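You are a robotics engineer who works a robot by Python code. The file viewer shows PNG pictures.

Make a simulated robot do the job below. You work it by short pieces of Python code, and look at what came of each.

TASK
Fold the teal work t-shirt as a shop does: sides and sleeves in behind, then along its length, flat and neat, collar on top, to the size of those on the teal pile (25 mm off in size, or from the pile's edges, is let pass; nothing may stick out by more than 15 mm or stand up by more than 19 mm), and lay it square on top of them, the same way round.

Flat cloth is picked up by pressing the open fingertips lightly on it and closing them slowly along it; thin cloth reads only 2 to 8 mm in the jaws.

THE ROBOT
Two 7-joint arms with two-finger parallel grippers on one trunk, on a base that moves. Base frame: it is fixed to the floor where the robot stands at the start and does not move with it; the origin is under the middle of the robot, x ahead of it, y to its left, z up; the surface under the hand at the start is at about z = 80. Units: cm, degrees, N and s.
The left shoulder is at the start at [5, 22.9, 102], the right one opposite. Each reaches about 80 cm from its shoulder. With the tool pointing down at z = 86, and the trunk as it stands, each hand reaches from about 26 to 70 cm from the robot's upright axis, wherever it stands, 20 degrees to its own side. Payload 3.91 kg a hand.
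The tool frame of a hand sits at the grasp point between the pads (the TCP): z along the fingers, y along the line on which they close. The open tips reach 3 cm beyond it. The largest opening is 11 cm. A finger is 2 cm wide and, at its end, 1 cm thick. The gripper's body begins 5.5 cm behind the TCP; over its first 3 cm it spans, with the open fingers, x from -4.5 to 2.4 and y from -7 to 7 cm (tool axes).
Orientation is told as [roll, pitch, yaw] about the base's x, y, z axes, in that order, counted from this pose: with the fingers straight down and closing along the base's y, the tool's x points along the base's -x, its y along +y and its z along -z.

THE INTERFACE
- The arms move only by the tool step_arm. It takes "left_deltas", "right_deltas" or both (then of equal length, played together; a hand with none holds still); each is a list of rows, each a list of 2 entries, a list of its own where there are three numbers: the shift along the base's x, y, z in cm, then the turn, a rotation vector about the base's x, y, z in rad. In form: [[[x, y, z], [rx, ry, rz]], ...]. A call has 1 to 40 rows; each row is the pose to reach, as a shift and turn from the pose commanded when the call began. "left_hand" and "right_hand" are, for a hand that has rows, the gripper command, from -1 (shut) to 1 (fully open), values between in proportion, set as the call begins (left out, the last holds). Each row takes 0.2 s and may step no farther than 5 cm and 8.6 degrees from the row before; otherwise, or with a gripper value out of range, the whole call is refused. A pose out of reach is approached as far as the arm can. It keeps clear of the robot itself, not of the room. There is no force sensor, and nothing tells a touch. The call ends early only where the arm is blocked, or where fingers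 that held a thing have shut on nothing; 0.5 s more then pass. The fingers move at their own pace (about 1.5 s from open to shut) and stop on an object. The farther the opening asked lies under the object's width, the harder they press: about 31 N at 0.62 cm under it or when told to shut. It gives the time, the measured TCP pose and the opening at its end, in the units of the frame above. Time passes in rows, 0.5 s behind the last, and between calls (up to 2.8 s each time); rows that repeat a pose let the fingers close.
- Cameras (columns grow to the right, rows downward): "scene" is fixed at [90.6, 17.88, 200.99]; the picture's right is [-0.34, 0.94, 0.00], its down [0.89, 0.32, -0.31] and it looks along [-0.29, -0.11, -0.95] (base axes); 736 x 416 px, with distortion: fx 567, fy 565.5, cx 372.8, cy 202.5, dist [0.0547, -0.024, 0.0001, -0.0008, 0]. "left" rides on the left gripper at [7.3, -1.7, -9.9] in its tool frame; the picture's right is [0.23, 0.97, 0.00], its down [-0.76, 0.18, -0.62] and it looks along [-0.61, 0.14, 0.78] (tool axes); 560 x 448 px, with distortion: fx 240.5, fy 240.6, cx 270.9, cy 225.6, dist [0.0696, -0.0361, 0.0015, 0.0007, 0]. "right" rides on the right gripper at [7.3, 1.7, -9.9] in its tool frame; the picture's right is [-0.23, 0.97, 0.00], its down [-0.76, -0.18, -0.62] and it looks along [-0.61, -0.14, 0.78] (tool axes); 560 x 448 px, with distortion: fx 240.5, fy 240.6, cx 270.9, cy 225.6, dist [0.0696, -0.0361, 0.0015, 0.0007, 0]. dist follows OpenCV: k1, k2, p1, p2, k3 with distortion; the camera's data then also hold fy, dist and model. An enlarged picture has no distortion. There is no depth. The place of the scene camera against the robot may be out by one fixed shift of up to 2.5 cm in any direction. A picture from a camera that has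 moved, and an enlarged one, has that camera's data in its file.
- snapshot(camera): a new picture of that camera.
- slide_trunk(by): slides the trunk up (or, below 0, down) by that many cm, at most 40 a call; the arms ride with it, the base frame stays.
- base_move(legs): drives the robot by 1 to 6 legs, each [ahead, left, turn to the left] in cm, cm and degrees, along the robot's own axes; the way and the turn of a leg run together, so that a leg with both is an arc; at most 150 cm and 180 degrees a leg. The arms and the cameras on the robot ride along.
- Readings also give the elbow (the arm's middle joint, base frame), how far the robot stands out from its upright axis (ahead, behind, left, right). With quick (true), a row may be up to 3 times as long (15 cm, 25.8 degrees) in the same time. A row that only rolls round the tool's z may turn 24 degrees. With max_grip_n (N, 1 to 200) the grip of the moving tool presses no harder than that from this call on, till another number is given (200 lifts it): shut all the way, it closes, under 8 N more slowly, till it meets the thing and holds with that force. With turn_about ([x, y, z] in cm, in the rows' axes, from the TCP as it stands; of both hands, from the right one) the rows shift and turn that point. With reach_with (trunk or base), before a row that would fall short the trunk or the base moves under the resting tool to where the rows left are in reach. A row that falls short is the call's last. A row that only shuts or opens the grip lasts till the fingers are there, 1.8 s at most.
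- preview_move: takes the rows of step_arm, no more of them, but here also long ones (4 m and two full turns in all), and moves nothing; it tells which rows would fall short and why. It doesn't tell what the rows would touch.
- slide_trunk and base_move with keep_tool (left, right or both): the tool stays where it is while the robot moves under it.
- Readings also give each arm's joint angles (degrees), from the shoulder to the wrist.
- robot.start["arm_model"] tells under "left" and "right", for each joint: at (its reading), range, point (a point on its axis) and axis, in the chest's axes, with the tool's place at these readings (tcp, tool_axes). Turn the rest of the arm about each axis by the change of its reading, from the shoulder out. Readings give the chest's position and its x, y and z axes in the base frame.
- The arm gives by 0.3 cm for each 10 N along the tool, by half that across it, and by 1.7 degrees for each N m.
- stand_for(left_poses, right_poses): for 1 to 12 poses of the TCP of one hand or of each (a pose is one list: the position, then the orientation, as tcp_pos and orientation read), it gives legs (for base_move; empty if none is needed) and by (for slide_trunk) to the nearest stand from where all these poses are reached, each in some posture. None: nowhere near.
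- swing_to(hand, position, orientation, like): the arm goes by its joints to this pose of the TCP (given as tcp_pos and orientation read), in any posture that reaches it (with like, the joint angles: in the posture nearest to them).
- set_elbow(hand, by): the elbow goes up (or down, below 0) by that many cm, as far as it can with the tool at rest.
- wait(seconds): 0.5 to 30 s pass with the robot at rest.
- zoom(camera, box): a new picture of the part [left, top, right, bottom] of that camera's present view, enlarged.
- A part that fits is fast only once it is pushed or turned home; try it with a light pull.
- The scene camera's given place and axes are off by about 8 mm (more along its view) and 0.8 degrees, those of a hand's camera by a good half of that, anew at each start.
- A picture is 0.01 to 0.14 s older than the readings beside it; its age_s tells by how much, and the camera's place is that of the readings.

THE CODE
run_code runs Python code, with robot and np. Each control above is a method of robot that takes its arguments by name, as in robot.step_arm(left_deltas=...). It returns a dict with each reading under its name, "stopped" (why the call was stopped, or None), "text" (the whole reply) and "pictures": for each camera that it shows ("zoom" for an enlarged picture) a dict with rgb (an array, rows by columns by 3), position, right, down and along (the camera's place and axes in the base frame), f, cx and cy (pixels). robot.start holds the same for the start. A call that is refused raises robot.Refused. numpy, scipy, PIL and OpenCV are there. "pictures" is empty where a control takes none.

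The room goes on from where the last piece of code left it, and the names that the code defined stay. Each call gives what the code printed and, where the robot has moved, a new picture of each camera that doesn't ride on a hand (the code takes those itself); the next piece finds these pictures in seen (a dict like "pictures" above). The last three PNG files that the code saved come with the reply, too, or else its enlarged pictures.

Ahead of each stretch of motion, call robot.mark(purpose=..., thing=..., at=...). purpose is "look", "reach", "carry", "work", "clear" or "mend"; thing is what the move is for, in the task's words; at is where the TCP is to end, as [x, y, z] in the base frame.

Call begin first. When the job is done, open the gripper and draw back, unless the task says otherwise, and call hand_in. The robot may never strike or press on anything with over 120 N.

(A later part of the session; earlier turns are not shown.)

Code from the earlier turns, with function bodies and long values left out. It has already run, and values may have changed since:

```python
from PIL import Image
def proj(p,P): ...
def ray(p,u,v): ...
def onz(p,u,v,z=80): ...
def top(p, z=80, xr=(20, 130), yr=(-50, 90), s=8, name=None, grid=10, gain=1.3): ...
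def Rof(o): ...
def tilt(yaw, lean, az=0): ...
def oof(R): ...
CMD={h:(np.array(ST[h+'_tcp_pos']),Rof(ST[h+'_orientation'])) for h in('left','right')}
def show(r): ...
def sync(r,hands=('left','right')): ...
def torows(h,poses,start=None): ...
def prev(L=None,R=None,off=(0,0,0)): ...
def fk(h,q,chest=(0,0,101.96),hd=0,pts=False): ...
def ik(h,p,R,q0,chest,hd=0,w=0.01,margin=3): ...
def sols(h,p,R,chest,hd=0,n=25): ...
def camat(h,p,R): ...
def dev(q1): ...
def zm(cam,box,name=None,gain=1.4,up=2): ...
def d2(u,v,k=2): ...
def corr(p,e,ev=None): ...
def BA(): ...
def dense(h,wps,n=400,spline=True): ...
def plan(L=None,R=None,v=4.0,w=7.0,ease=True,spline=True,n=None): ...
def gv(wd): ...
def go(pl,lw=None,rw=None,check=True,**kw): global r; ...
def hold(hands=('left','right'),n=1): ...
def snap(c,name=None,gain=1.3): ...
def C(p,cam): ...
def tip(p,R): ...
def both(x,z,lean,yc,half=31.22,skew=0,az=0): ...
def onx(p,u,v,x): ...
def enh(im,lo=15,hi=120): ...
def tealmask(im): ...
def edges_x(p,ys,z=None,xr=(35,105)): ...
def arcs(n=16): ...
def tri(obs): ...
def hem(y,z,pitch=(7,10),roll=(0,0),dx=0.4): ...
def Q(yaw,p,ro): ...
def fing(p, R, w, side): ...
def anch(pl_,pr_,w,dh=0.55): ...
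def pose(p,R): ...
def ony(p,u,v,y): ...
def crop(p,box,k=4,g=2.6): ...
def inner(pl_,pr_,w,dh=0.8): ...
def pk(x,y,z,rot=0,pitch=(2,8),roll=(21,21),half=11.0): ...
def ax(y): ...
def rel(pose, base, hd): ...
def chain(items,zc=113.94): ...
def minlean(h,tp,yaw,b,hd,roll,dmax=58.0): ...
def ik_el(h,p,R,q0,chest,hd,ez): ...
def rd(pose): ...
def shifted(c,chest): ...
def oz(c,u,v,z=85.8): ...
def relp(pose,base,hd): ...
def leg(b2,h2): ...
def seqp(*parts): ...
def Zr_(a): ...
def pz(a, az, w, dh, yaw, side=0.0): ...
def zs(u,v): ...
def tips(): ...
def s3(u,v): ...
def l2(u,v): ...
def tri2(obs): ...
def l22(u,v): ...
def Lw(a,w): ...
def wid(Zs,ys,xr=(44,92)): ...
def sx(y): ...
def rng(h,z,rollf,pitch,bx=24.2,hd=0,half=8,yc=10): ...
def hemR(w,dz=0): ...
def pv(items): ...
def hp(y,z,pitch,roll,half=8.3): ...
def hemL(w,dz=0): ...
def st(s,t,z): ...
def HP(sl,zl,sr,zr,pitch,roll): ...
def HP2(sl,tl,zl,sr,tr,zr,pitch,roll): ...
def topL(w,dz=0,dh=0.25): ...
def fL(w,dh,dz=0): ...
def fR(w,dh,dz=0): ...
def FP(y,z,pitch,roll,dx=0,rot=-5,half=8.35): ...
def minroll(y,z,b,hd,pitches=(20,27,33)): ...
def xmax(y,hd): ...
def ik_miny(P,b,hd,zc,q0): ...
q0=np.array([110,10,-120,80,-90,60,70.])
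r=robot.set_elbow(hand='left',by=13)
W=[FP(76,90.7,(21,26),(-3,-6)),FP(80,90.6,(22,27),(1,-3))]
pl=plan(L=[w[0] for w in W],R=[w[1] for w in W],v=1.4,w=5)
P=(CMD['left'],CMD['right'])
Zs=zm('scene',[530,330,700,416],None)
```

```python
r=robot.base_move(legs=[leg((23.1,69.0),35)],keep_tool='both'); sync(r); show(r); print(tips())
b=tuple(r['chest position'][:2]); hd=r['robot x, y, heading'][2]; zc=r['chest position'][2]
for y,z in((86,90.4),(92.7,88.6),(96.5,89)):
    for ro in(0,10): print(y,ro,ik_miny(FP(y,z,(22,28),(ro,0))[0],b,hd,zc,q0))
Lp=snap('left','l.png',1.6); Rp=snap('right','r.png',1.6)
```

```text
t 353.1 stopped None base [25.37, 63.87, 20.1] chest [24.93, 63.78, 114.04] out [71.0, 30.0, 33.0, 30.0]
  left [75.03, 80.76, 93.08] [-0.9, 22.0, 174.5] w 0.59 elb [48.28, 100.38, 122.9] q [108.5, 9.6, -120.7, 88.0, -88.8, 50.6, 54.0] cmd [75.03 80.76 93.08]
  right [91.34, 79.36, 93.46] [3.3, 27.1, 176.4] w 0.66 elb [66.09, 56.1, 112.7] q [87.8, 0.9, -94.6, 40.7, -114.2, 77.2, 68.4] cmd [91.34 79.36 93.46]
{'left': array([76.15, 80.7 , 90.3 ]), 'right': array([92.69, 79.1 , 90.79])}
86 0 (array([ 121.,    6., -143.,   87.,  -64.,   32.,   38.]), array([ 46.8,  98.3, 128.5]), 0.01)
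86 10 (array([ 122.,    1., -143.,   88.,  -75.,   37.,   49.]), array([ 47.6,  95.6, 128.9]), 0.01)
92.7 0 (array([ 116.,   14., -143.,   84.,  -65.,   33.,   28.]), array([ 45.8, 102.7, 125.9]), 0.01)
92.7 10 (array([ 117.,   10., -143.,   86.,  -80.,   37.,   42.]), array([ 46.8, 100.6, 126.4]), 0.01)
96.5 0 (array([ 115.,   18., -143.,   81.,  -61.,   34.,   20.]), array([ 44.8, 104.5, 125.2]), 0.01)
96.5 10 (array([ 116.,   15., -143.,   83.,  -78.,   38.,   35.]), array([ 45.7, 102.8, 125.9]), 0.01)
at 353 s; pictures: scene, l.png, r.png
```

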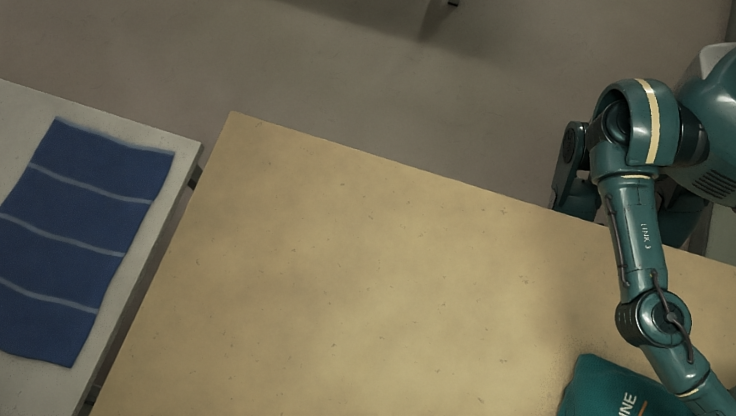

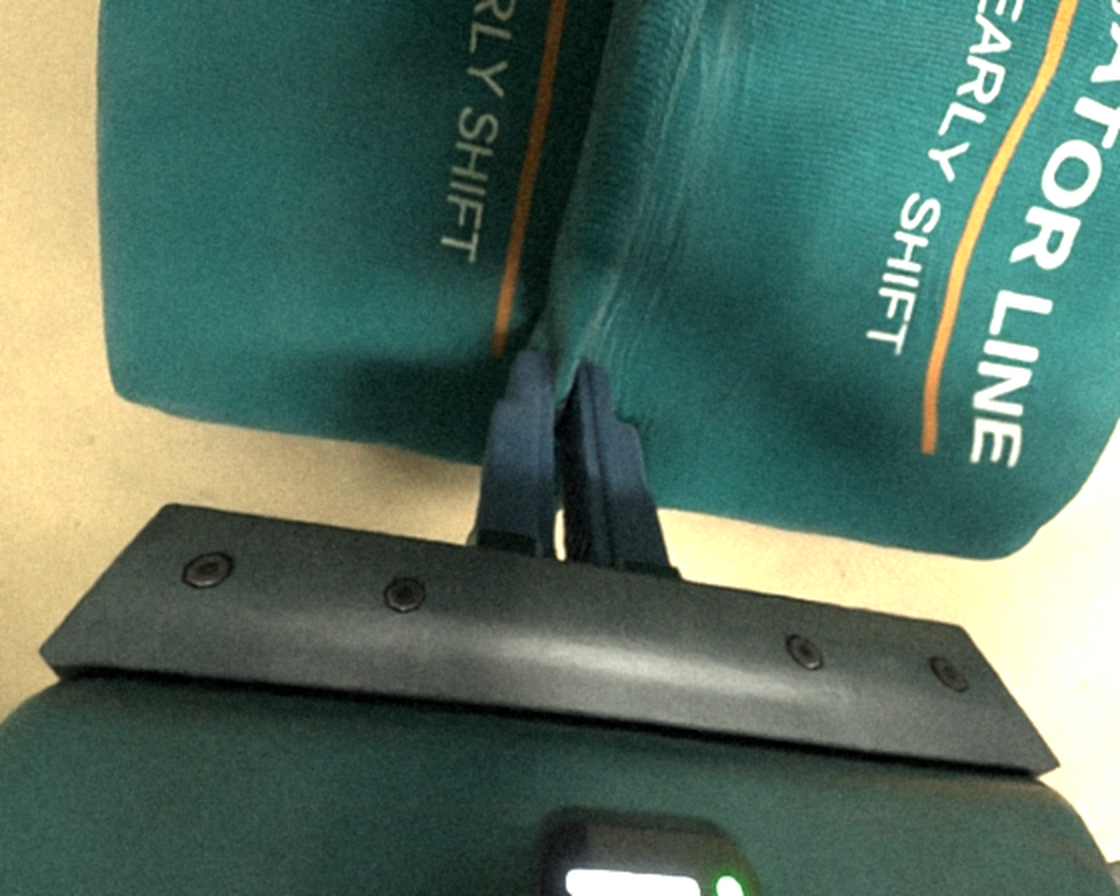

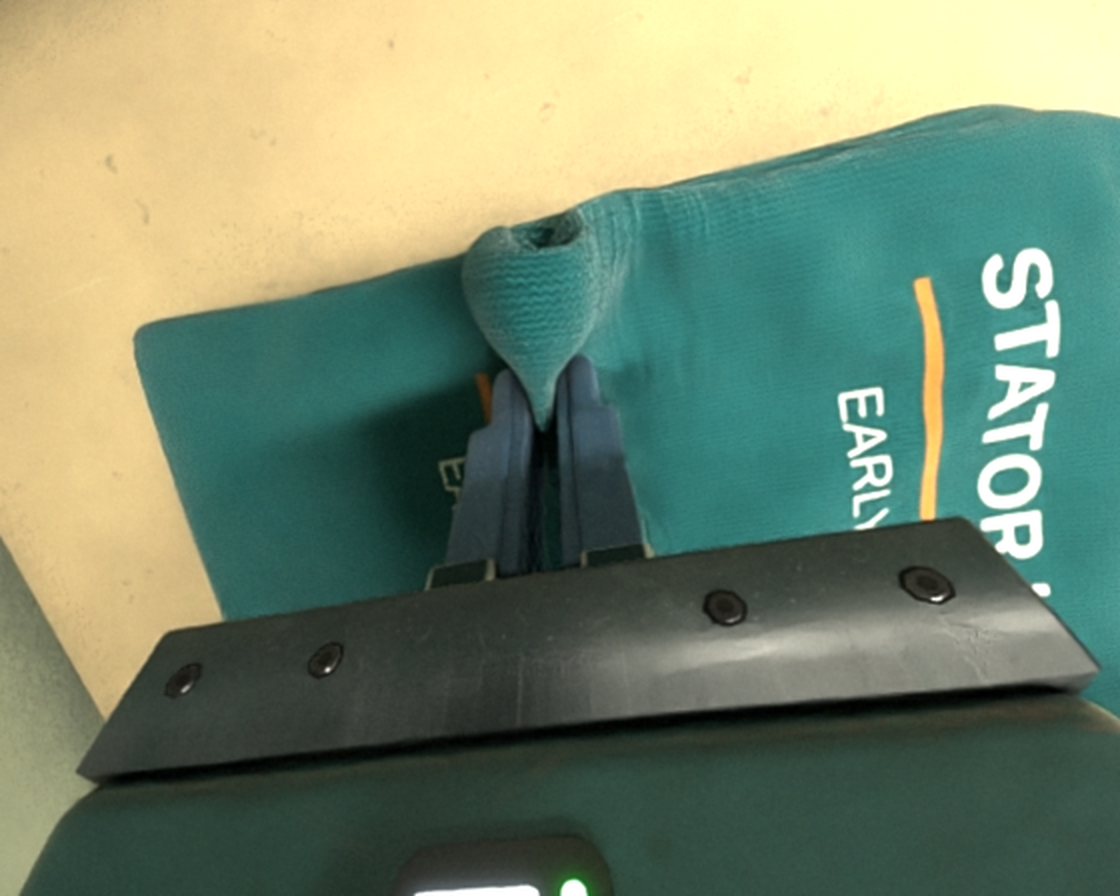

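```python
print(r['text']); print(leg((23.1,69.0),35))
```

```text
clock: 353.1
left_tcp_pos: [75.03, 80.76, 93.08]
left_orientation: [-0.9, 22.0, 174.5]
left_gripper_width: 0.59
left_joint angles: [108.5, 9.6, -120.7, 88.0, -88.8, 50.6, 54.0]
left_elbow: [48.28, 100.38, 122.9]
right_tcp_pos: [91.34, 79.36, 93.46]
right_orientation: [3.3, 27.1, 176.4]
right_gripper_width: 0.66
right_joint angles: [87.8, 0.9, -94.6, 40.7, -114.2, 77.2, 68.4]
right_elbow: [66.09, 56.1, 112.7]
trunk travel left (down, up): [-36.0, 14.3]
robot x, y, heading: [25.37, 63.87, 20.1]
stands out: [71.0, 30.0, 33.0, 30.0]
chest position: [24.93, 63.78, 114.04]
chest axes: [[0.9389, 0.3442, 0.0], [-0.3442, 0.9389, 0.0001], [0.0, -0.0001, 1.0]]
cut short: leg 1
[0.79, 5.49, 14.9]
at 353 s; pictures: none, as the robot has not moved
```

```python
r=robot.set_elbow(hand='left',by=6); show(r)
print(leg((22.3,68.6),32))
r=robot.base_move(legs=[leg((22.3,68.6),32)],keep_tool='both'); sync(r); show(r); print(r['text'][-60:]); print(tips())
```

```text
t 354.2 stopped None base [25.37, 63.87, 20.1] chest [24.93, 63.79, 114.06] out [71.0, 30.0, 30.0, 30.0]
  left [75.04, 80.78, 93.1] [-0.8, 22.1, 174.6] w 0.59 elb [48.0, 95.01, 128.49] q [120.6, -0.4, -138.5, 88.0, -69.2, 34.7, 49.7] cmd [75.03 80.76 93.08]
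  right [91.31, 79.38, 93.47] [3.3, 27.1, 176.5] w 0.66 elb [66.09, 56.1, 112.7] q [87.9, 0.9, -94.6, 40.8, -114.3, 77.2, 68.5] cmd [91.34 79.36 93.46]
[-0.25, 5.49, 11.9]
t 354.8 stopped None base [25.37, 63.87, 20.1] chest [24.93, 63.77, 114.06] out [71.0, 30.0, 30.0, 30.0]
  left [75.06, 80.75, 93.06] [-0.8, 22.0, 174.6] w 0.59 elb [48.1, 95.02, 128.51] q [120.5, -0.4, -138.4, 87.9, -69.3, 34.8, 49.7] cmd [75.06 80.75 93.06]
  right [91.32, 79.36, 93.46] [3.3, 27.1, 176.5] w 0.66 elb [66.09, 56.1, 112.7] q [87.8, 0.9, -94.6, 40.8, -114.3, 77.2, 68.5] cmd [91.32 79.36 93.46]
3, 0.9389, 0.0001], [0.0001, -0.0001, 1.0]]
cut short: leg 1
{'left': array([76.18, 80.69, 90.28]), 'right': array([92.67, 79.1 , 90.79])}
at 355 s; pictures: scene
```

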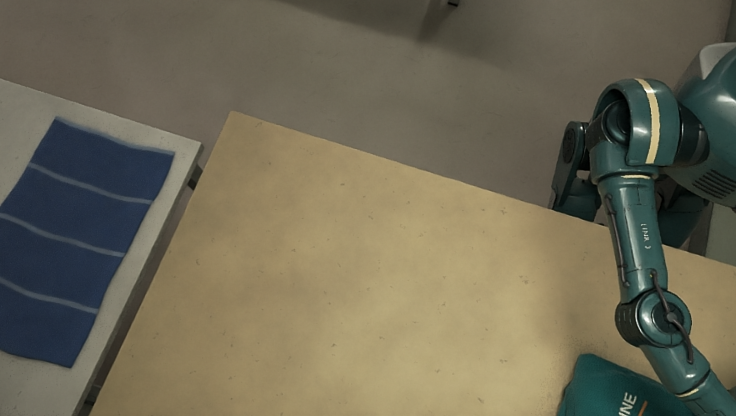

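```python
pL,RL=CMD['left']; pR,RR=CMD['right']
for d in((0.3,0,0),(0.6,0,0),(1,0,0),(2,0,0),(0,-1,0),(0,-3,0),(0,1,0)):
    print(d,prev([(pL+np.array(d),RL)],None)[:130])
b=(24.93,63.78)
for bb,hh in(((24.7,64.3),21.3),((23.8,66.2),26),((22.3,68.6),32)):
    print(bb,hh,pv([((CMD['left'],CMD['right']),bb,hh)])[:200])
Zs=zm('scene',[520,100,736,290],'zs.png',gain=2.4,up=2)
```

```text
(0.3, 0, 0) every row is in reach
(0.6, 0, 0) left hand would fall short: row 1 (row 1: the arm would meet the other arm; short by 0.6 cm and 0.0 degrees; the last pose is in r
(1, 0, 0) left hand would fall short: row 1 (row 1: the arm would meet the other arm; short by 1.0 cm and 0.0 degrees; the last pose is in r
(2, 0, 0) left hand would fall short: row 1 (row 1: the arm would meet the other arm; short by 2.0 cm and 0.0 degrees; the last pose is in r
(0, -1, 0) left hand would fall short: row 1 (row 1: the arm would meet the other arm; short by 1.0 cm and 0.0 degrees; the last pose is in r
(0, -3, 0) left hand would fall short: row 1 (row 1: the arm would meet the other arm; short by 3.0 cm and 0.0 degrees; the last pose is in r
(0, 1, 0) every row is in reach
(24.7, 64.3) 21.3 every row is in reach
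(23.8, 66.2) 26 left hand would fall short: row 1 (row 1: the arm would meet the other arm; short by 7.2 cm and 5.0 degrees; the last pose is in reach with the trunk moved by 5.0 cm; with reach_with the robot looks f
(22.3, 68.6) 32 left hand would fall short: row 1 (row 1: the arm would meet the other arm; short by 15.6 cm and 11.0 degrees; the last pose is in reach with the trunk moved by 10.0 cm; with reach_with the robot look
at 355 s; pictures: scene, zs.png
```

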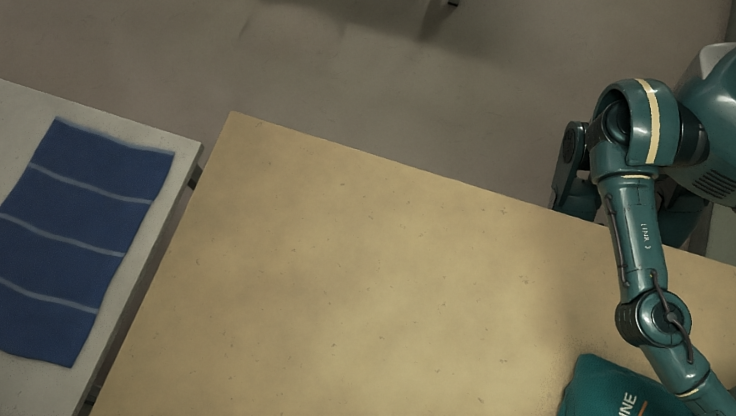

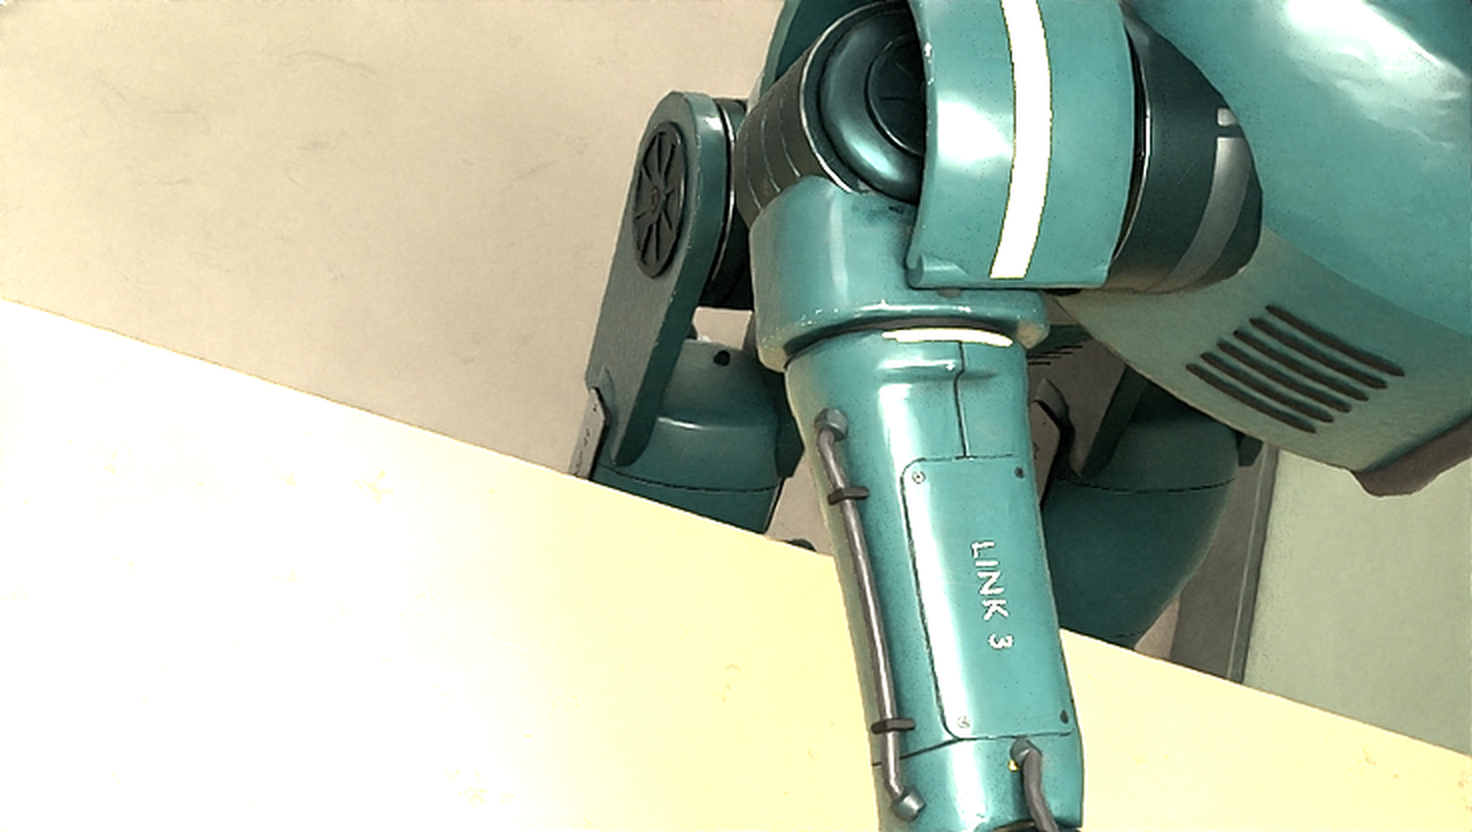

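```python
Wn=FP(82,90.6,(31,26),(0,1))
print(pv([(Wn,(24.93,63.78),20.1),(Wn,(24.6,64.6),22),(Wn,(24.1,66.2),26),(Wn,(23.6,67.6),30),(Wn,(23.1,69),34)])[:300])
go(plan(L=[Wn[0]],R=[Wn[1]],v=0.8,w=3.5,ease=False))
pL,RL=CMD['left']
for d in((1,0,0),(2,0,0),(0,-2,0)): print(d,prev([(pL+np.array(d),RL)],None)[:100])
```

```text
every row is in reach
t 355.7 stopped None base [25.37, 63.87, 20.1] chest [24.93, 63.79, 114.03] out [72.0, 30.0, 30.0, 30.0]
  left [74.85, 82.91, 92.92] [0.1, 30.9, 175.0] w 0.59 elb [46.89, 96.19, 129.71] q [123.4, 2.1, -143.6, 96.1, -90.9, 23.6, 70.4] cmd [74.79 82.93 92.97]
  right [91.58, 81.27, 93.53] [-0.8, 25.9, 174.5] w 0.66 elb [65.31, 57.79, 112.5] q [87.3, -2.6, -92.6, 34.2, -112.8, 74.3, 66.3] cmd [91.65 81.27 93.5 ]
(1, 0, 0) every row is in reach
(2, 0, 0) every row is in reach
(0, -2, 0) every row is in reach
at 356 s; pictures: scene
```

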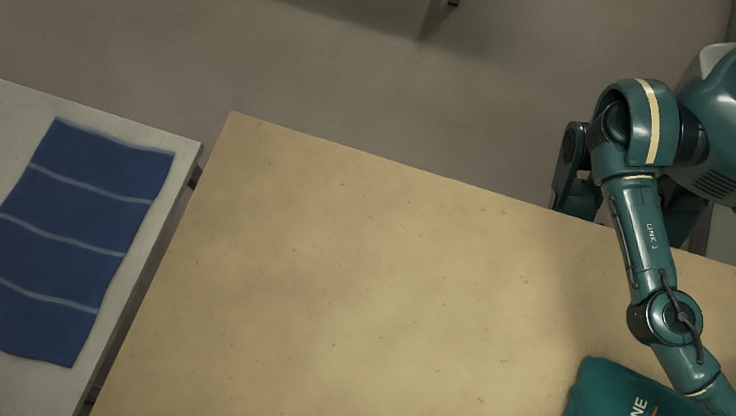

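```python
r=robot.base_move(legs=[leg((23.0,69.0),34)],keep_tool='both'); sync(r); show(r); print(r['text'][-40:]); print(tips())
Lp=snap('left','l.png',1.6); Rp=snap('right','r.png',1.6)
Zs=zm('scene',[520,320,680,416],'zs.png',gain=2.2,up=2)
```

```text
t 359.1 stopped stopped in leg 1: the robot was blocked (the scanner: something stands in the base's way); the commanded pose is now the measured one base [24.91, 65.58, 24.7] chest [24.46, 65.55, 114.02] out [70.0, 30.0, 30.0, 34.0]
  left [74.9, 82.89, 92.86] [0.0, 31.0, 175.0] w 0.59 elb [45.83, 97.0, 127.89] q [119.5, -3.7, -138.0, 89.2, -86.3, 27.1, 64.2] cmd [74.9  82.89 92.86]
  right [91.61, 81.19, 93.57] [-0.9, 25.9, 174.5] w 0.66 elb [68.41, 55.69, 112.8] q [88.0, 12.2, -93.3, 51.3, -113.7, 76.6, 73.1] cmd [91.61 81.19 93.57]
e commanded pose is now the measured one
{'left': array([76.44, 82.76, 90.29]), 'right': array([92.92, 81.11, 90.87])}
at 359 s; pictures: scene, l.png, r.png, zs.png
```

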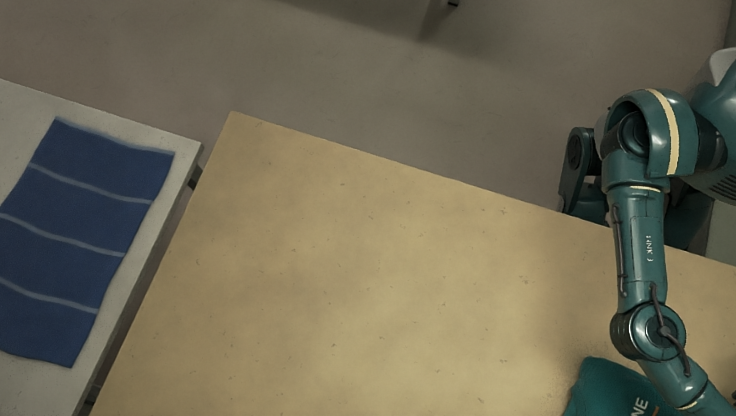

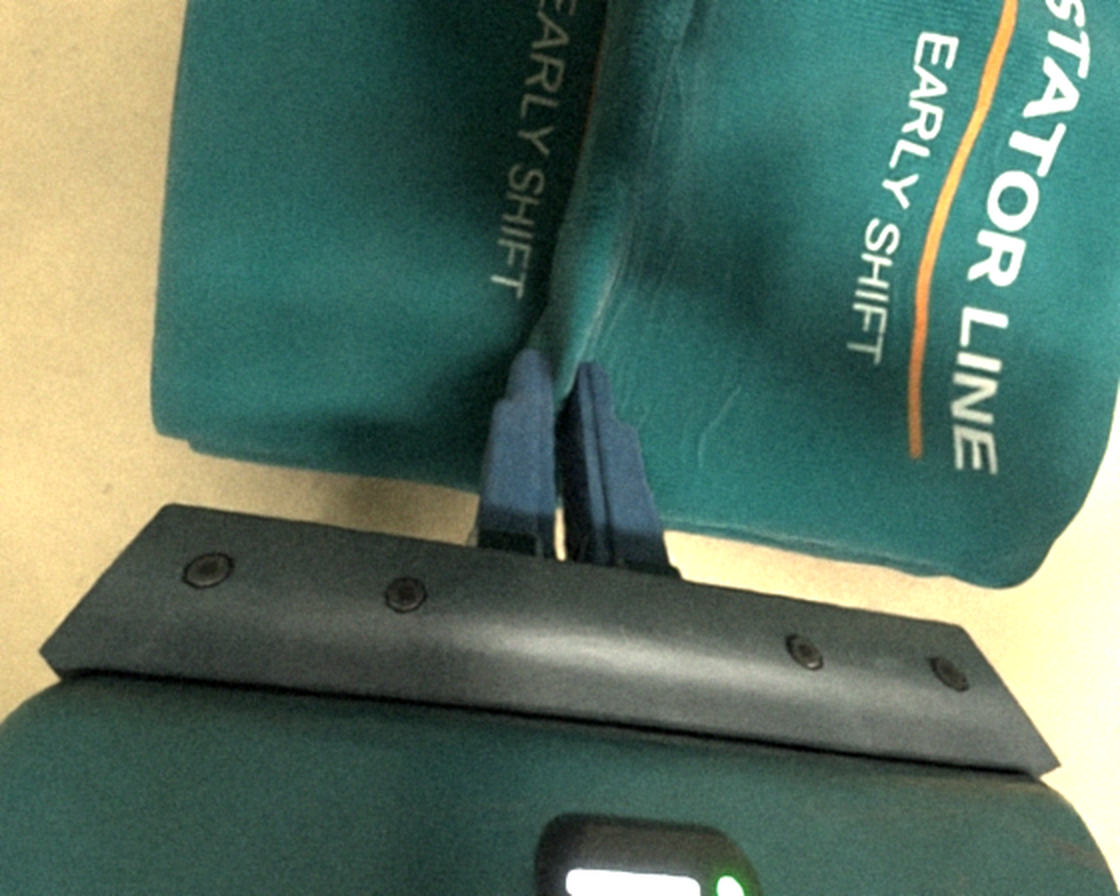

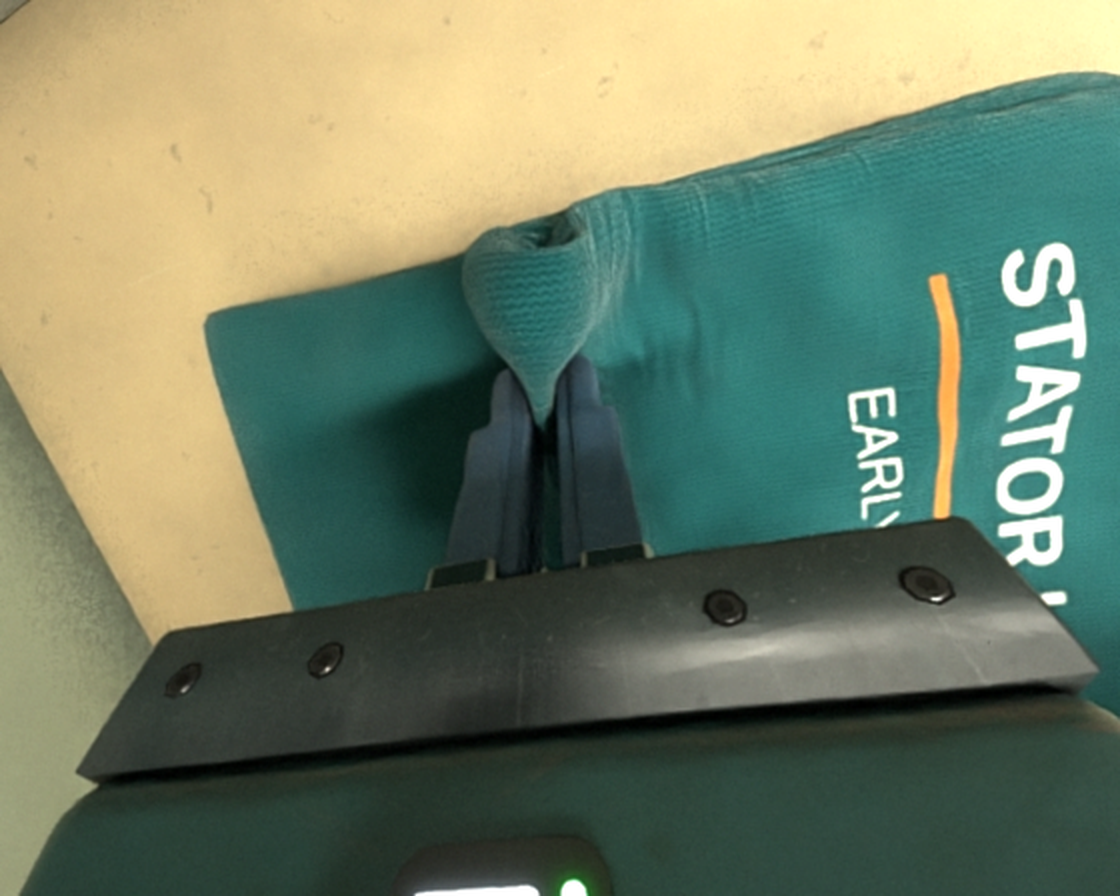

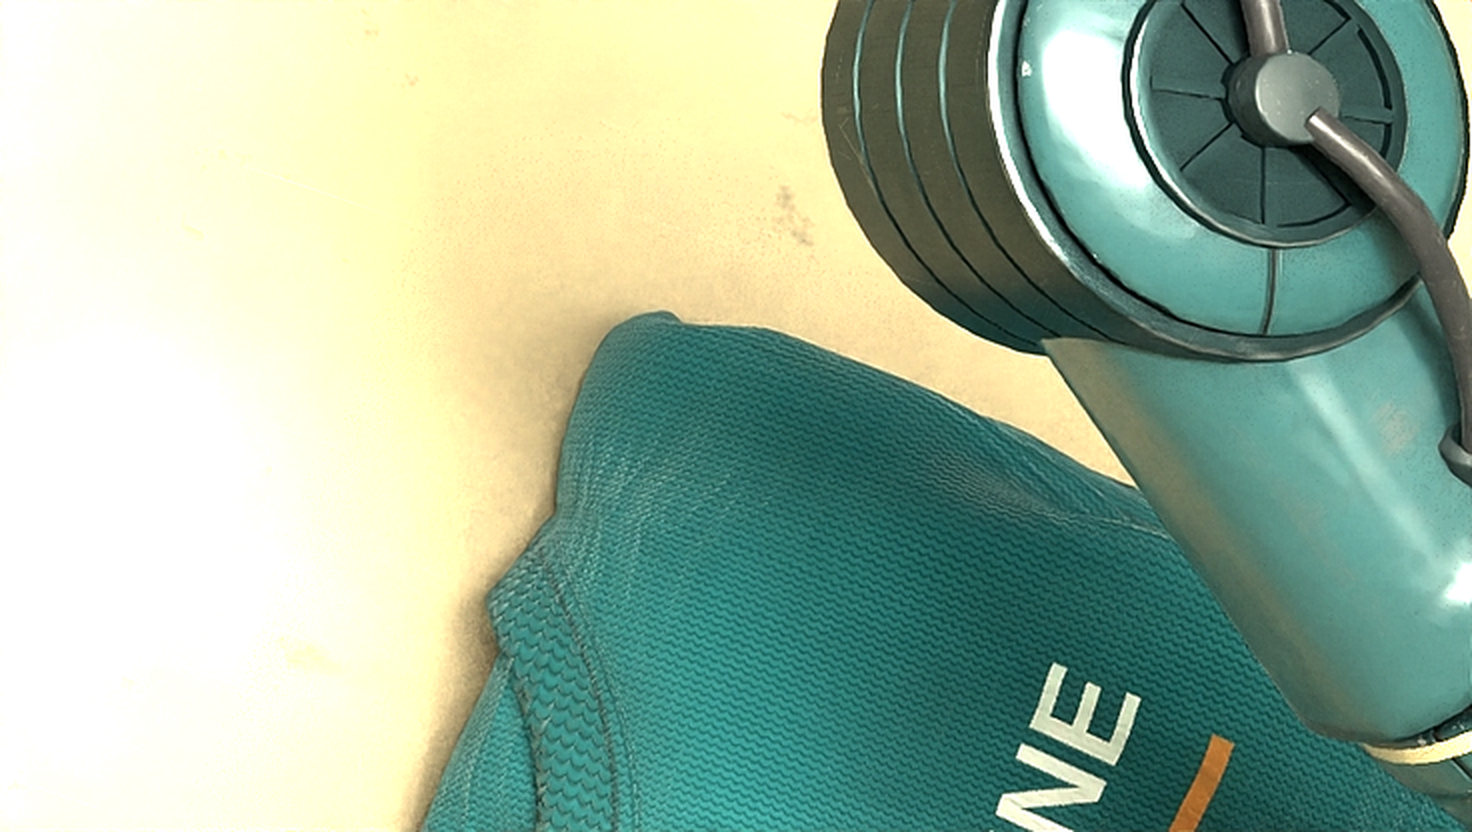

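```python
for b,hd in(((24.46,65.55),24.7),((23.4,73),25),((22.6,71.5),30),((22.0,70.5),34),((21.8,73),34)):
    print('base',b,hd,'right min roll',[(y,minroll(y,88,b,hd,(27,33,38))) for y in(92.7,96)])
    print('    left at 82',ik_miny(CMD['left'],b,hd,114,q0))
    for y,ro in((92.7,-5),(92.7,8),(96.5,15)): print('    left',y,ro,ik_miny(FP(y,88.3,(31,27),(ro,0))[0],b,hd,114,q0))
```

```text
base (24.46, 65.55) 24.7 right min roll [(92.7, [15, 12, 9]), (96, [27, 24, 21])]
    left at 82 (array([ 123.,   -7., -143.,   89.,  -80.,   22.,   63.]), array([ 45.7,  94.8, 129.2]), 0.01)
    left 92.7 -5 (array([ 114.,   10., -143.,   84.,  -68.,   20.,   34.]), array([ 43.7, 104.2, 125.2]), 0.01)
    left 92.7 8 (array([ 116.,    5., -143.,   87.,  -93.,   28.,   57.]), array([ 44.8, 101.6, 126. ]), 0.01)
    left 96.5 15 (array([ 115.,    7., -143.,   86., -100.,   32.,   56.]), array([ 44.6, 102.7, 125.4]), 0.01)
base (23.4, 73) 25 right min roll [(92.7, [0, -6, -12]), (96, [9, 3, 0])]
    left at 82 (array([ 123.,  -19., -141.,   82.,  -71.,   24.,   63.]), array([ 45.8,  96.2, 128.4]), 0.0)
    left 92.7 -5 (array([ 116.,   -2., -143.,   83.,  -71.,   19.,   47.]), array([ 45.1, 106.1, 125.9]), 0.01)
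    left 92.7 8 (array([ 117.,   -8., -143.,   83.,  -88.,   29.,   62.]), array([ 45.8, 102.8, 126.4]), 0.01)
    left 96.5 15 (array([ 116.,   -5., -143.,   83.,  -95.,   34.,   62.]), array([ 45.7, 104.1, 125.9]), 0.01)
base (22.6, 71.5) 30 right min roll [(92.7, [-3, -9, -12]), (96, [6, 3, -3])]
    left at 82 (array([ 117.,  -19., -135.,   75.,  -72.,   30.,   55.]), array([ 44. ,  97.1, 125.8]), 0.0)
    left 92.7 -5 (array([ 113.,   -7., -143.,   74.,  -53.,   21.,   28.]), array([ 43. , 103.7, 124.5]), 0.01)
    left 92.7 8 (array([ 115.,  -13., -143.,   75.,  -77.,   27.,   49.]), array([ 43.6, 100.9, 125.1]), 0.01)
    left 96.5 15 (array([ 113.,  -11., -143.,   74.,  -86.,   32.,   51.]), array([ 43.5, 102. , 124.5]), 0.01)
base (22.0, 70.5) 34 right min roll [(92.7, [-6, -9, -15]), (96, [6, 0, -3])]
    left at 82 (array([  55.,  -19.,  -52.,   68., -156.,   85.,   22.]), array([40. , 96.3, 98.5]), 0.0)
    left 92.7 -5 (array([ 111.,  -12., -143.,   66.,  -42.,   23.,   15.]), array([ 41.4, 101.9, 123.1]), 0.01)
    left 92.7 8 (array([ 112.,  -17., -143.,   68.,  -68.,   28.,   38.]), array([ 42. ,  99.3, 123.7]), 0.01)
    left 96.5 15 (array([ 111.,  -15., -143.,   67.,  -78.,   31.,   41.]), array([ 41.9, 100.3, 123.1]), 0.01)
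base (21.8, 73) 34 right min roll [(92.7, [-12, -18, -21]), (96, [0, -6, -12])]
    left at 82 (array([  61.,  -19.,  -61.,   66., -149.,   82.,   29.]), array([ 40.8,  99.3, 100.7]), 0.0)
    left 92.7 -5 (array([ 111.,  -15., -143.,   65.,  -43.,   23.,   19.]), array([ 41.7, 102.7, 123.2]), 0.01)
    left 92.7 8 (array([ 112.,  -19., -141.,   67.,  -71.,   30.,   42.]), array([ 42.2, 100.8, 123.2]), 0.0)
    left 96.5 15 (array([ 111.,  -19., -143.,   66.,  -77.,   32.,   43.]), array([ 42.2, 101.1, 123.1]), 0.01)
at 359 s; pictures: none, as the robot has not moved
```

```python
print(leg((22.2,72),30))
r=robot.base_move(legs=[leg((22.2,72),30)],keep_tool='both'); sync(r); show(r); print(r['text'][-40:]); print(tips())
```

```text
[0.96, 6.77, 5.3]
t 361.2 stopped None base [22.08, 71.91, 30.3] chest [22.22, 71.91, 114.04] out [68.0, 30.0, 30.0, 45.0]
  left [74.95, 82.83, 92.88] [0.3, 31.0, 175.4] w 0.59 elb [44.0, 99.12, 124.01] q [112.4, -16.7, -129.2, 72.8, -79.7, 35.3, 55.9] cmd [74.95 82.83 92.88]
  right [91.62, 81.16, 93.6] [-1.0, 26.0, 174.8] w 0.66 elb [69.09, 55.21, 113.0] q [88.2, 32.9, -93.2, 68.2, -114.7, 76.7, 74.5] cmd [91.62 81.16 93.6 ]
34, 0.864, 0.0003], [0.0, -0.0003, 1.0]]
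{'left': array([76.49, 82.69, 90.31]), 'right': array([92.93, 81.09, 90.9 ])}
at 361 s; pictures: scene
```

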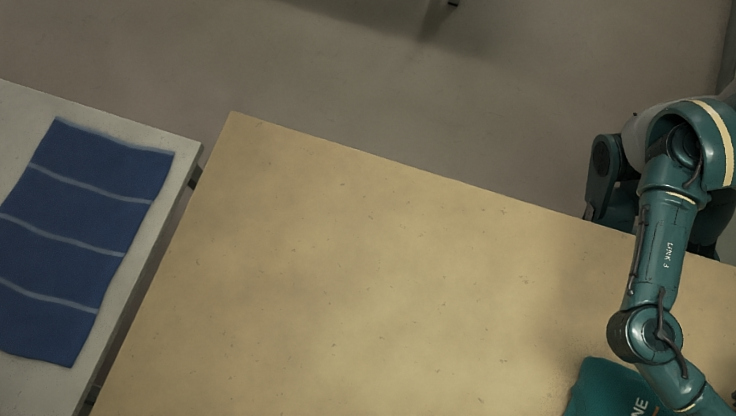

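```python
robot.mark(purpose='carry',thing='teal work t-shirt',at=[84.2,92.3,91])
Wn=FP(87,90.4,(30,27),(4,0))
go(plan(L=[Wn[0]],R=[Wn[1]],v=1.2,w=4))
Lp=snap('left','l.png',1.6); Rp=snap('right','r.png',1.6)
Zs=zm('scene',[550,340,680,416],'zs.png',gain=2.4,up=2)
```

```text
t 363.0 stopped None base [22.08, 71.92, 30.3] chest [22.21, 71.94, 114.06] out [70.0, 30.0, 30.0, 39.0]
  left [75.27, 87.8, 92.72] [-4.3, 30.0, 172.7] w 0.59 elb [43.59, 103.7, 121.6] q [106.4, -8.4, -122.4, 73.2, -90.2, 43.6, 51.1] cmd [75.26 87.75 92.79]
  right [91.98, 86.37, 93.32] [-0.3, 27.0, 175.0] w 0.66 elb [68.38, 61.09, 112.71] q [87.6, 22.1, -93.4, 55.7, -115.1, 76.0, 73.1] cmd [92.05 86.32 93.27]
at 363 s; pictures: scene, l.png, r.png, zs.png
```

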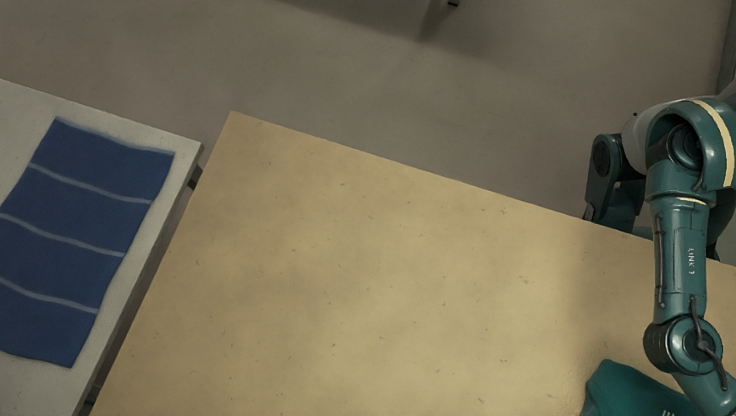

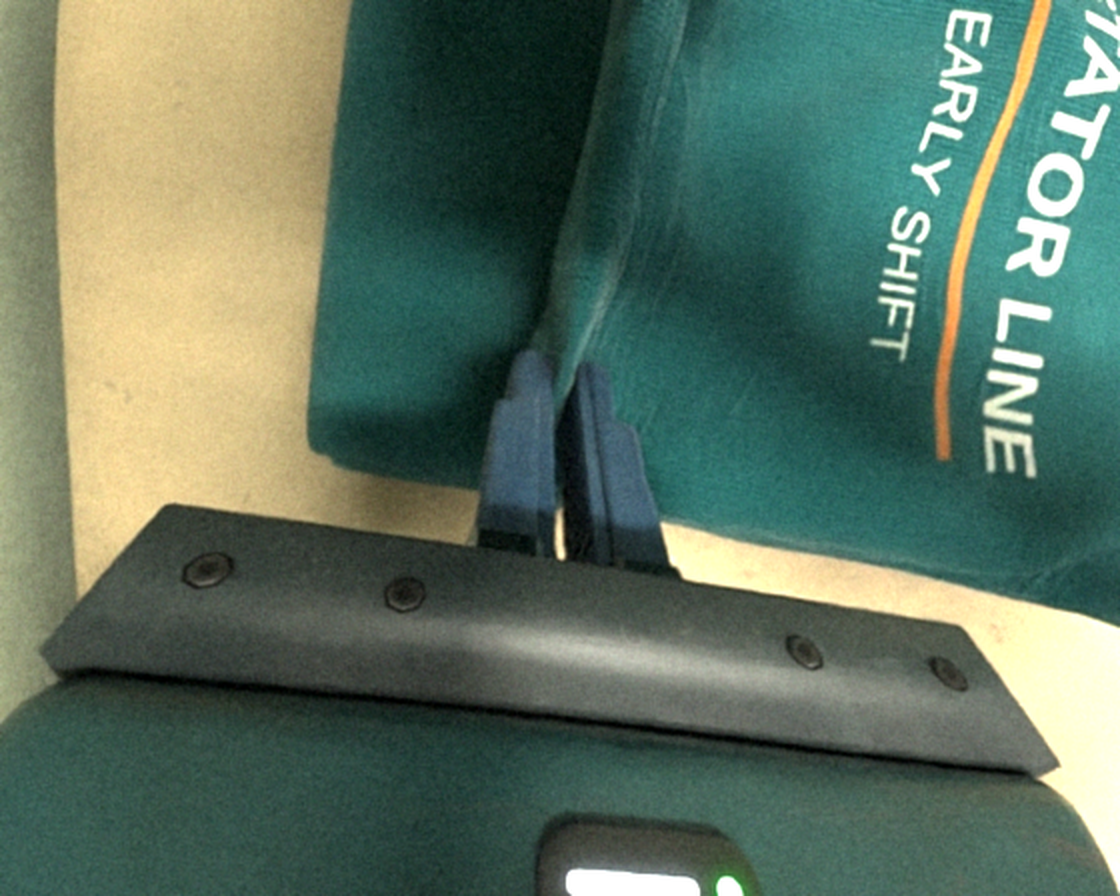

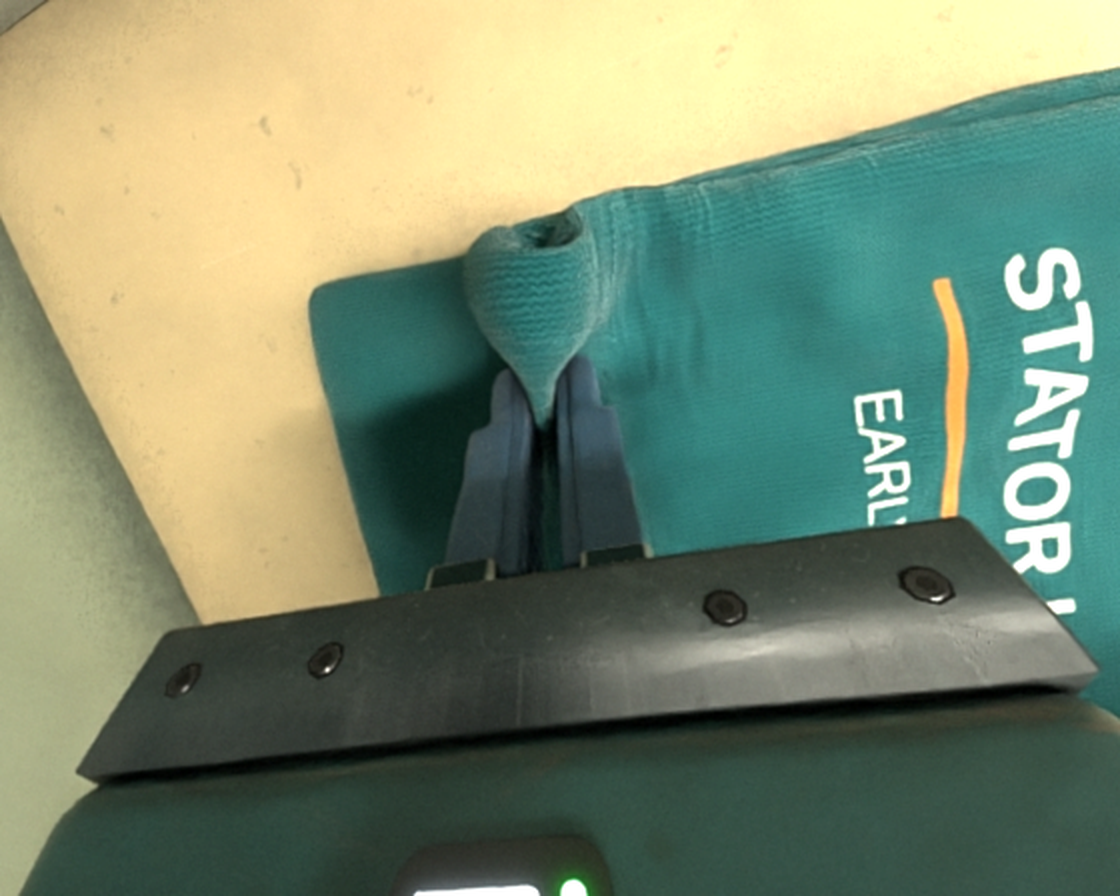

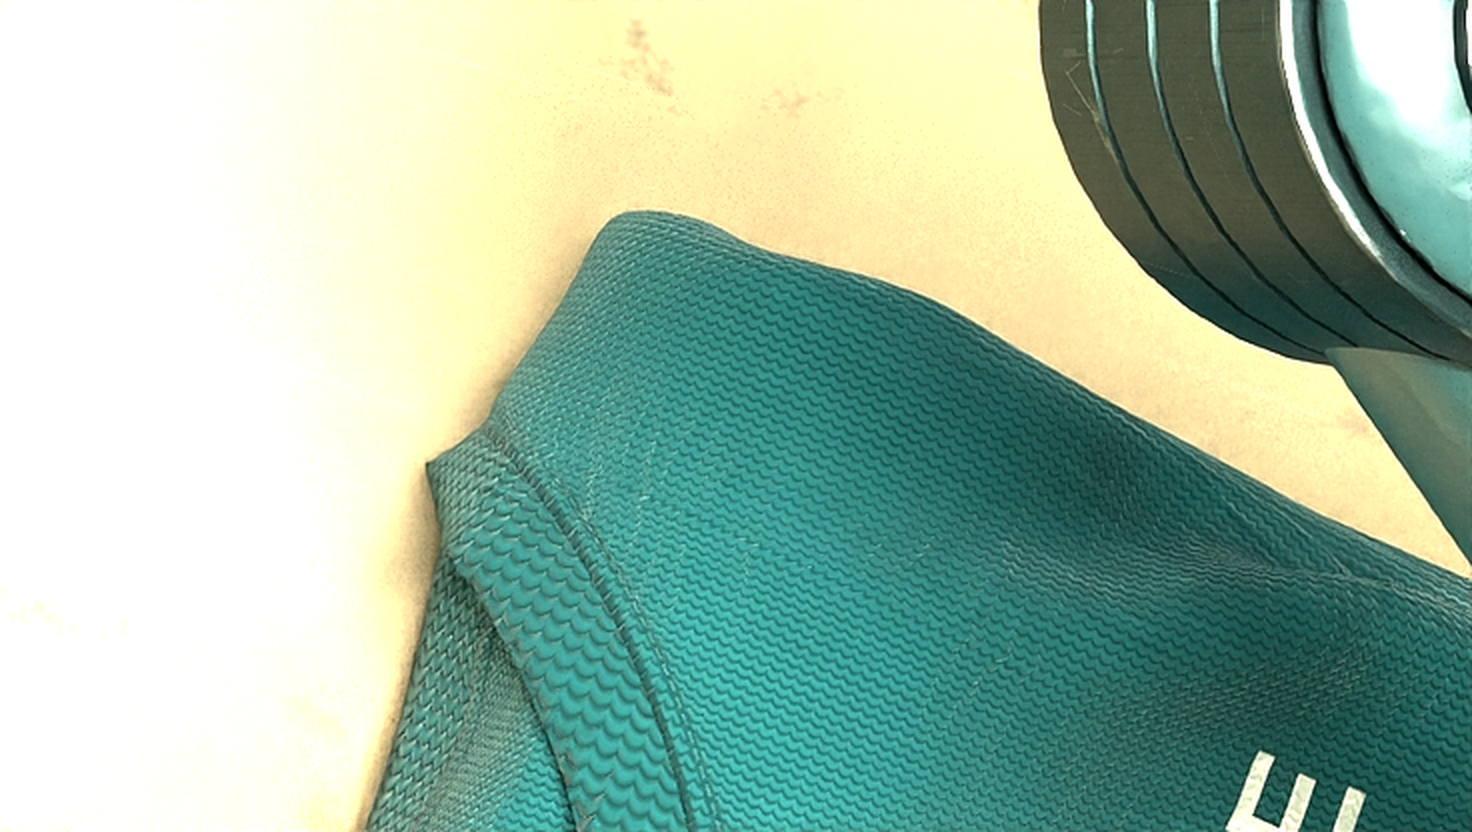

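```python
cl=C(Lp,'left'); cr=C(Rp,'right')
print('wall',[onz(cl,*l2(*uv),80.35).round(1) for uv in((57,60),(66,300),(76,570))],[onz(cr,*l2(*uv),80.35).round(1) for uv in((2,215),(100,425),(200,620))])
r=robot.set_elbow(hand='left',by=7); show(r)
a=top(cr,87.0,(64,104),(58,102),14,None,grid=2,gain=1.7); b_=top(cl,87.0,(64,104),(58,102),14,None,grid=2,gain=1.7)
Image.fromarray(np.hstack([b_,a])).save('t.png')
top(C(Zs,'scene'),84.0,(64,86),(52,80),26,'t2.png',grid=2,gain=2.2);
```

```text
wall [array([ 88. , 110.4,  80.4]), array([ 77.7, 109.9,  80.4]), array([ 64.6, 109.8,  80.4])] [array([109.7, 113.3,  80.4]), array([ 97.8, 113.1,  80.4]), array([ 85. , 112.5,  80.4])]
t 364.6 stopped None base [22.08, 71.92, 30.3] chest [22.2, 71.95, 114.09] out [70.0, 30.0, 30.0, 39.0]
  left [75.27, 87.85, 92.73] [-4.3, 30.0, 172.7] w 0.59 elb [43.31, 97.9, 126.4] q [118.2, -18.6, -141.0, 73.2, -64.5, 28.1, 45.3] cmd [75.26 87.75 92.79]
  right [92.0, 86.35, 93.31] [-0.3, 27.0, 175.0] w 0.66 elb [68.41, 60.99, 112.69] q [87.6, 22.1, -93.4, 55.7, -115.1, 76.0, 73.1] cmd [92.05 86.32 93.27]
at 365 s; pictures: scene, t.png, t2.png
```

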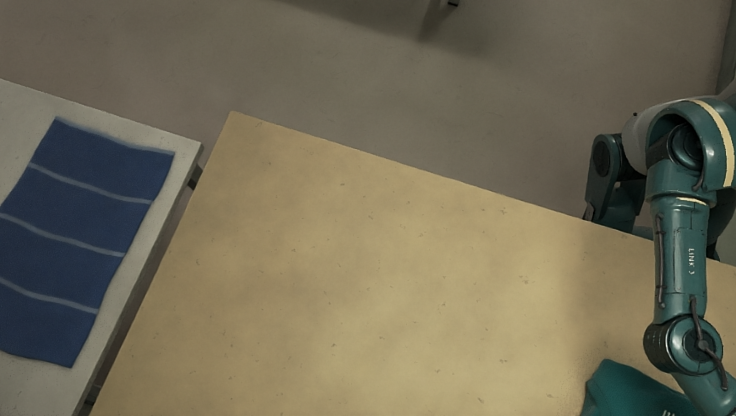

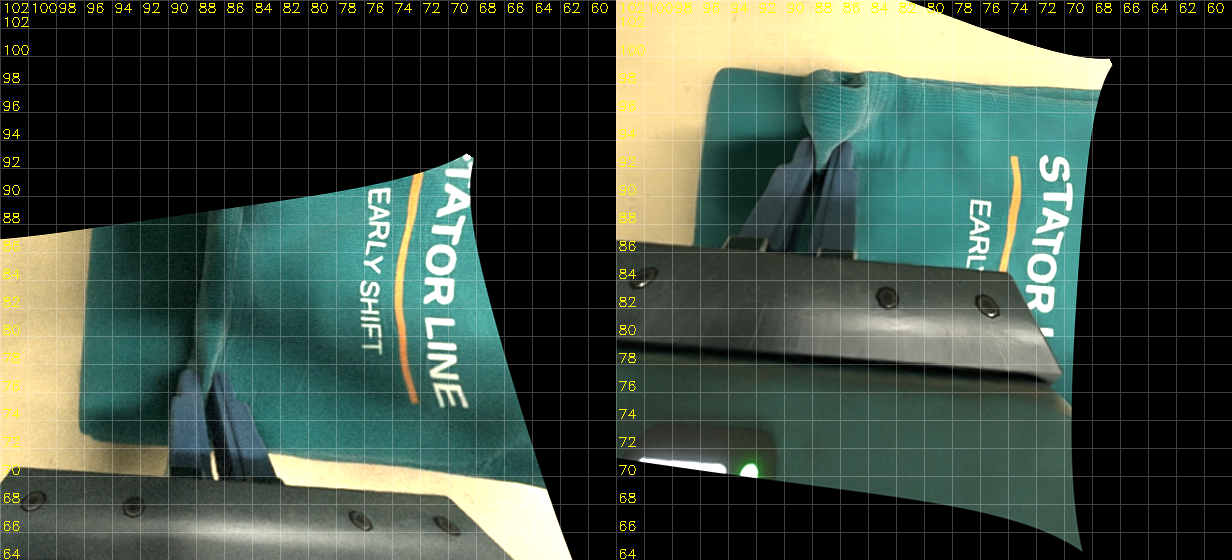

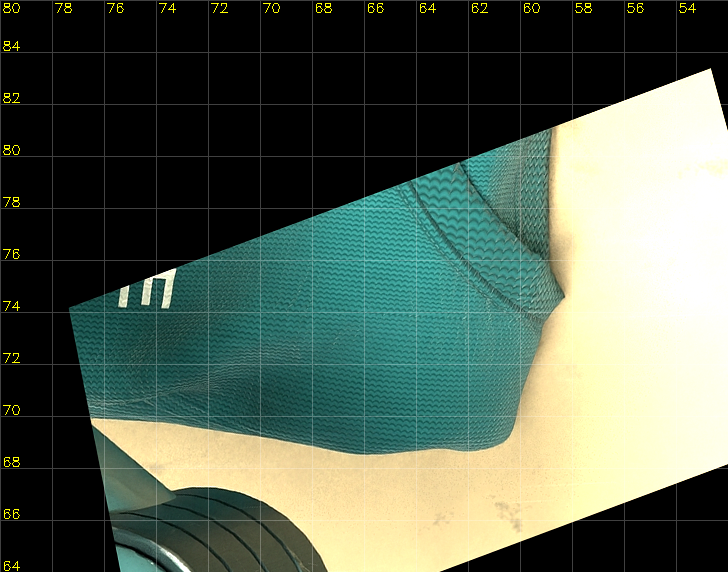

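```python
Wn=FP(89.3,90.2,(30,28),(9,0))
go(plan(L=[Wn[0]],R=[Wn[1]],v=1.2,w=4,ease=False))
if r['left_elbow'][1]>100: r=robot.set_elbow(hand='left',by=4); show(r)
Wn=FP(91.5,89.8,(30,29),(12,0))
go(plan(L=[Wn[0]],R=[Wn[1]],v=1.2,w=4,ease=False))
Lp=snap('left','l.png',1.6); Rp=snap('right','r.png',1.6)
Zs=zm('scene',[560,345,680,416],'zs.png',gain=2.4,up=2)
```

```text
t 365.6 stopped None base [22.08, 71.92, 30.3] chest [22.2, 71.89, 113.98] out [72.0, 30.0, 30.0, 37.0]
  left [75.42, 89.87, 92.53] [-10.1, 29.5, 170.1] w 0.56 elb [43.3, 97.81, 126.29] q [118.3, -18.9, -142.5, 73.1, -68.8, 30.3, 47.1] cmd [75.44 89.82 92.57]
  right [92.12, 88.64, 93.08] [-0.2, 28.0, 174.9] w 0.66 elb [67.7, 63.8, 112.4] q [87.3, 16.9, -93.6, 49.2, -115.7, 75.1, 72.4] cmd [92.2  88.63 93.05]
t 366.5 stopped None base [22.08, 71.92, 30.3] chest [22.2, 71.93, 114.11] out [73.0, 30.0, 30.0, 34.0]
  left [75.65, 91.92, 92.13] [-13.4, 29.1, 168.4] w 0.56 elb [43.42, 98.89, 125.79] q [116.6, -17.2, -142.5, 72.7, -73.9, 31.9, 47.8] cmd [75.62 91.89 92.14]
  right [92.27, 90.9, 92.63] [0.0, 29.2, 175.0] w 0.66 elb [66.59, 66.69, 112.09] q [86.5, 11.1, -93.9, 41.4, -116.4, 73.4, 71.1] cmd [92.35 90.83 92.62]
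at 367 s; pictures: scene, l.png, r.png, zs.png
```

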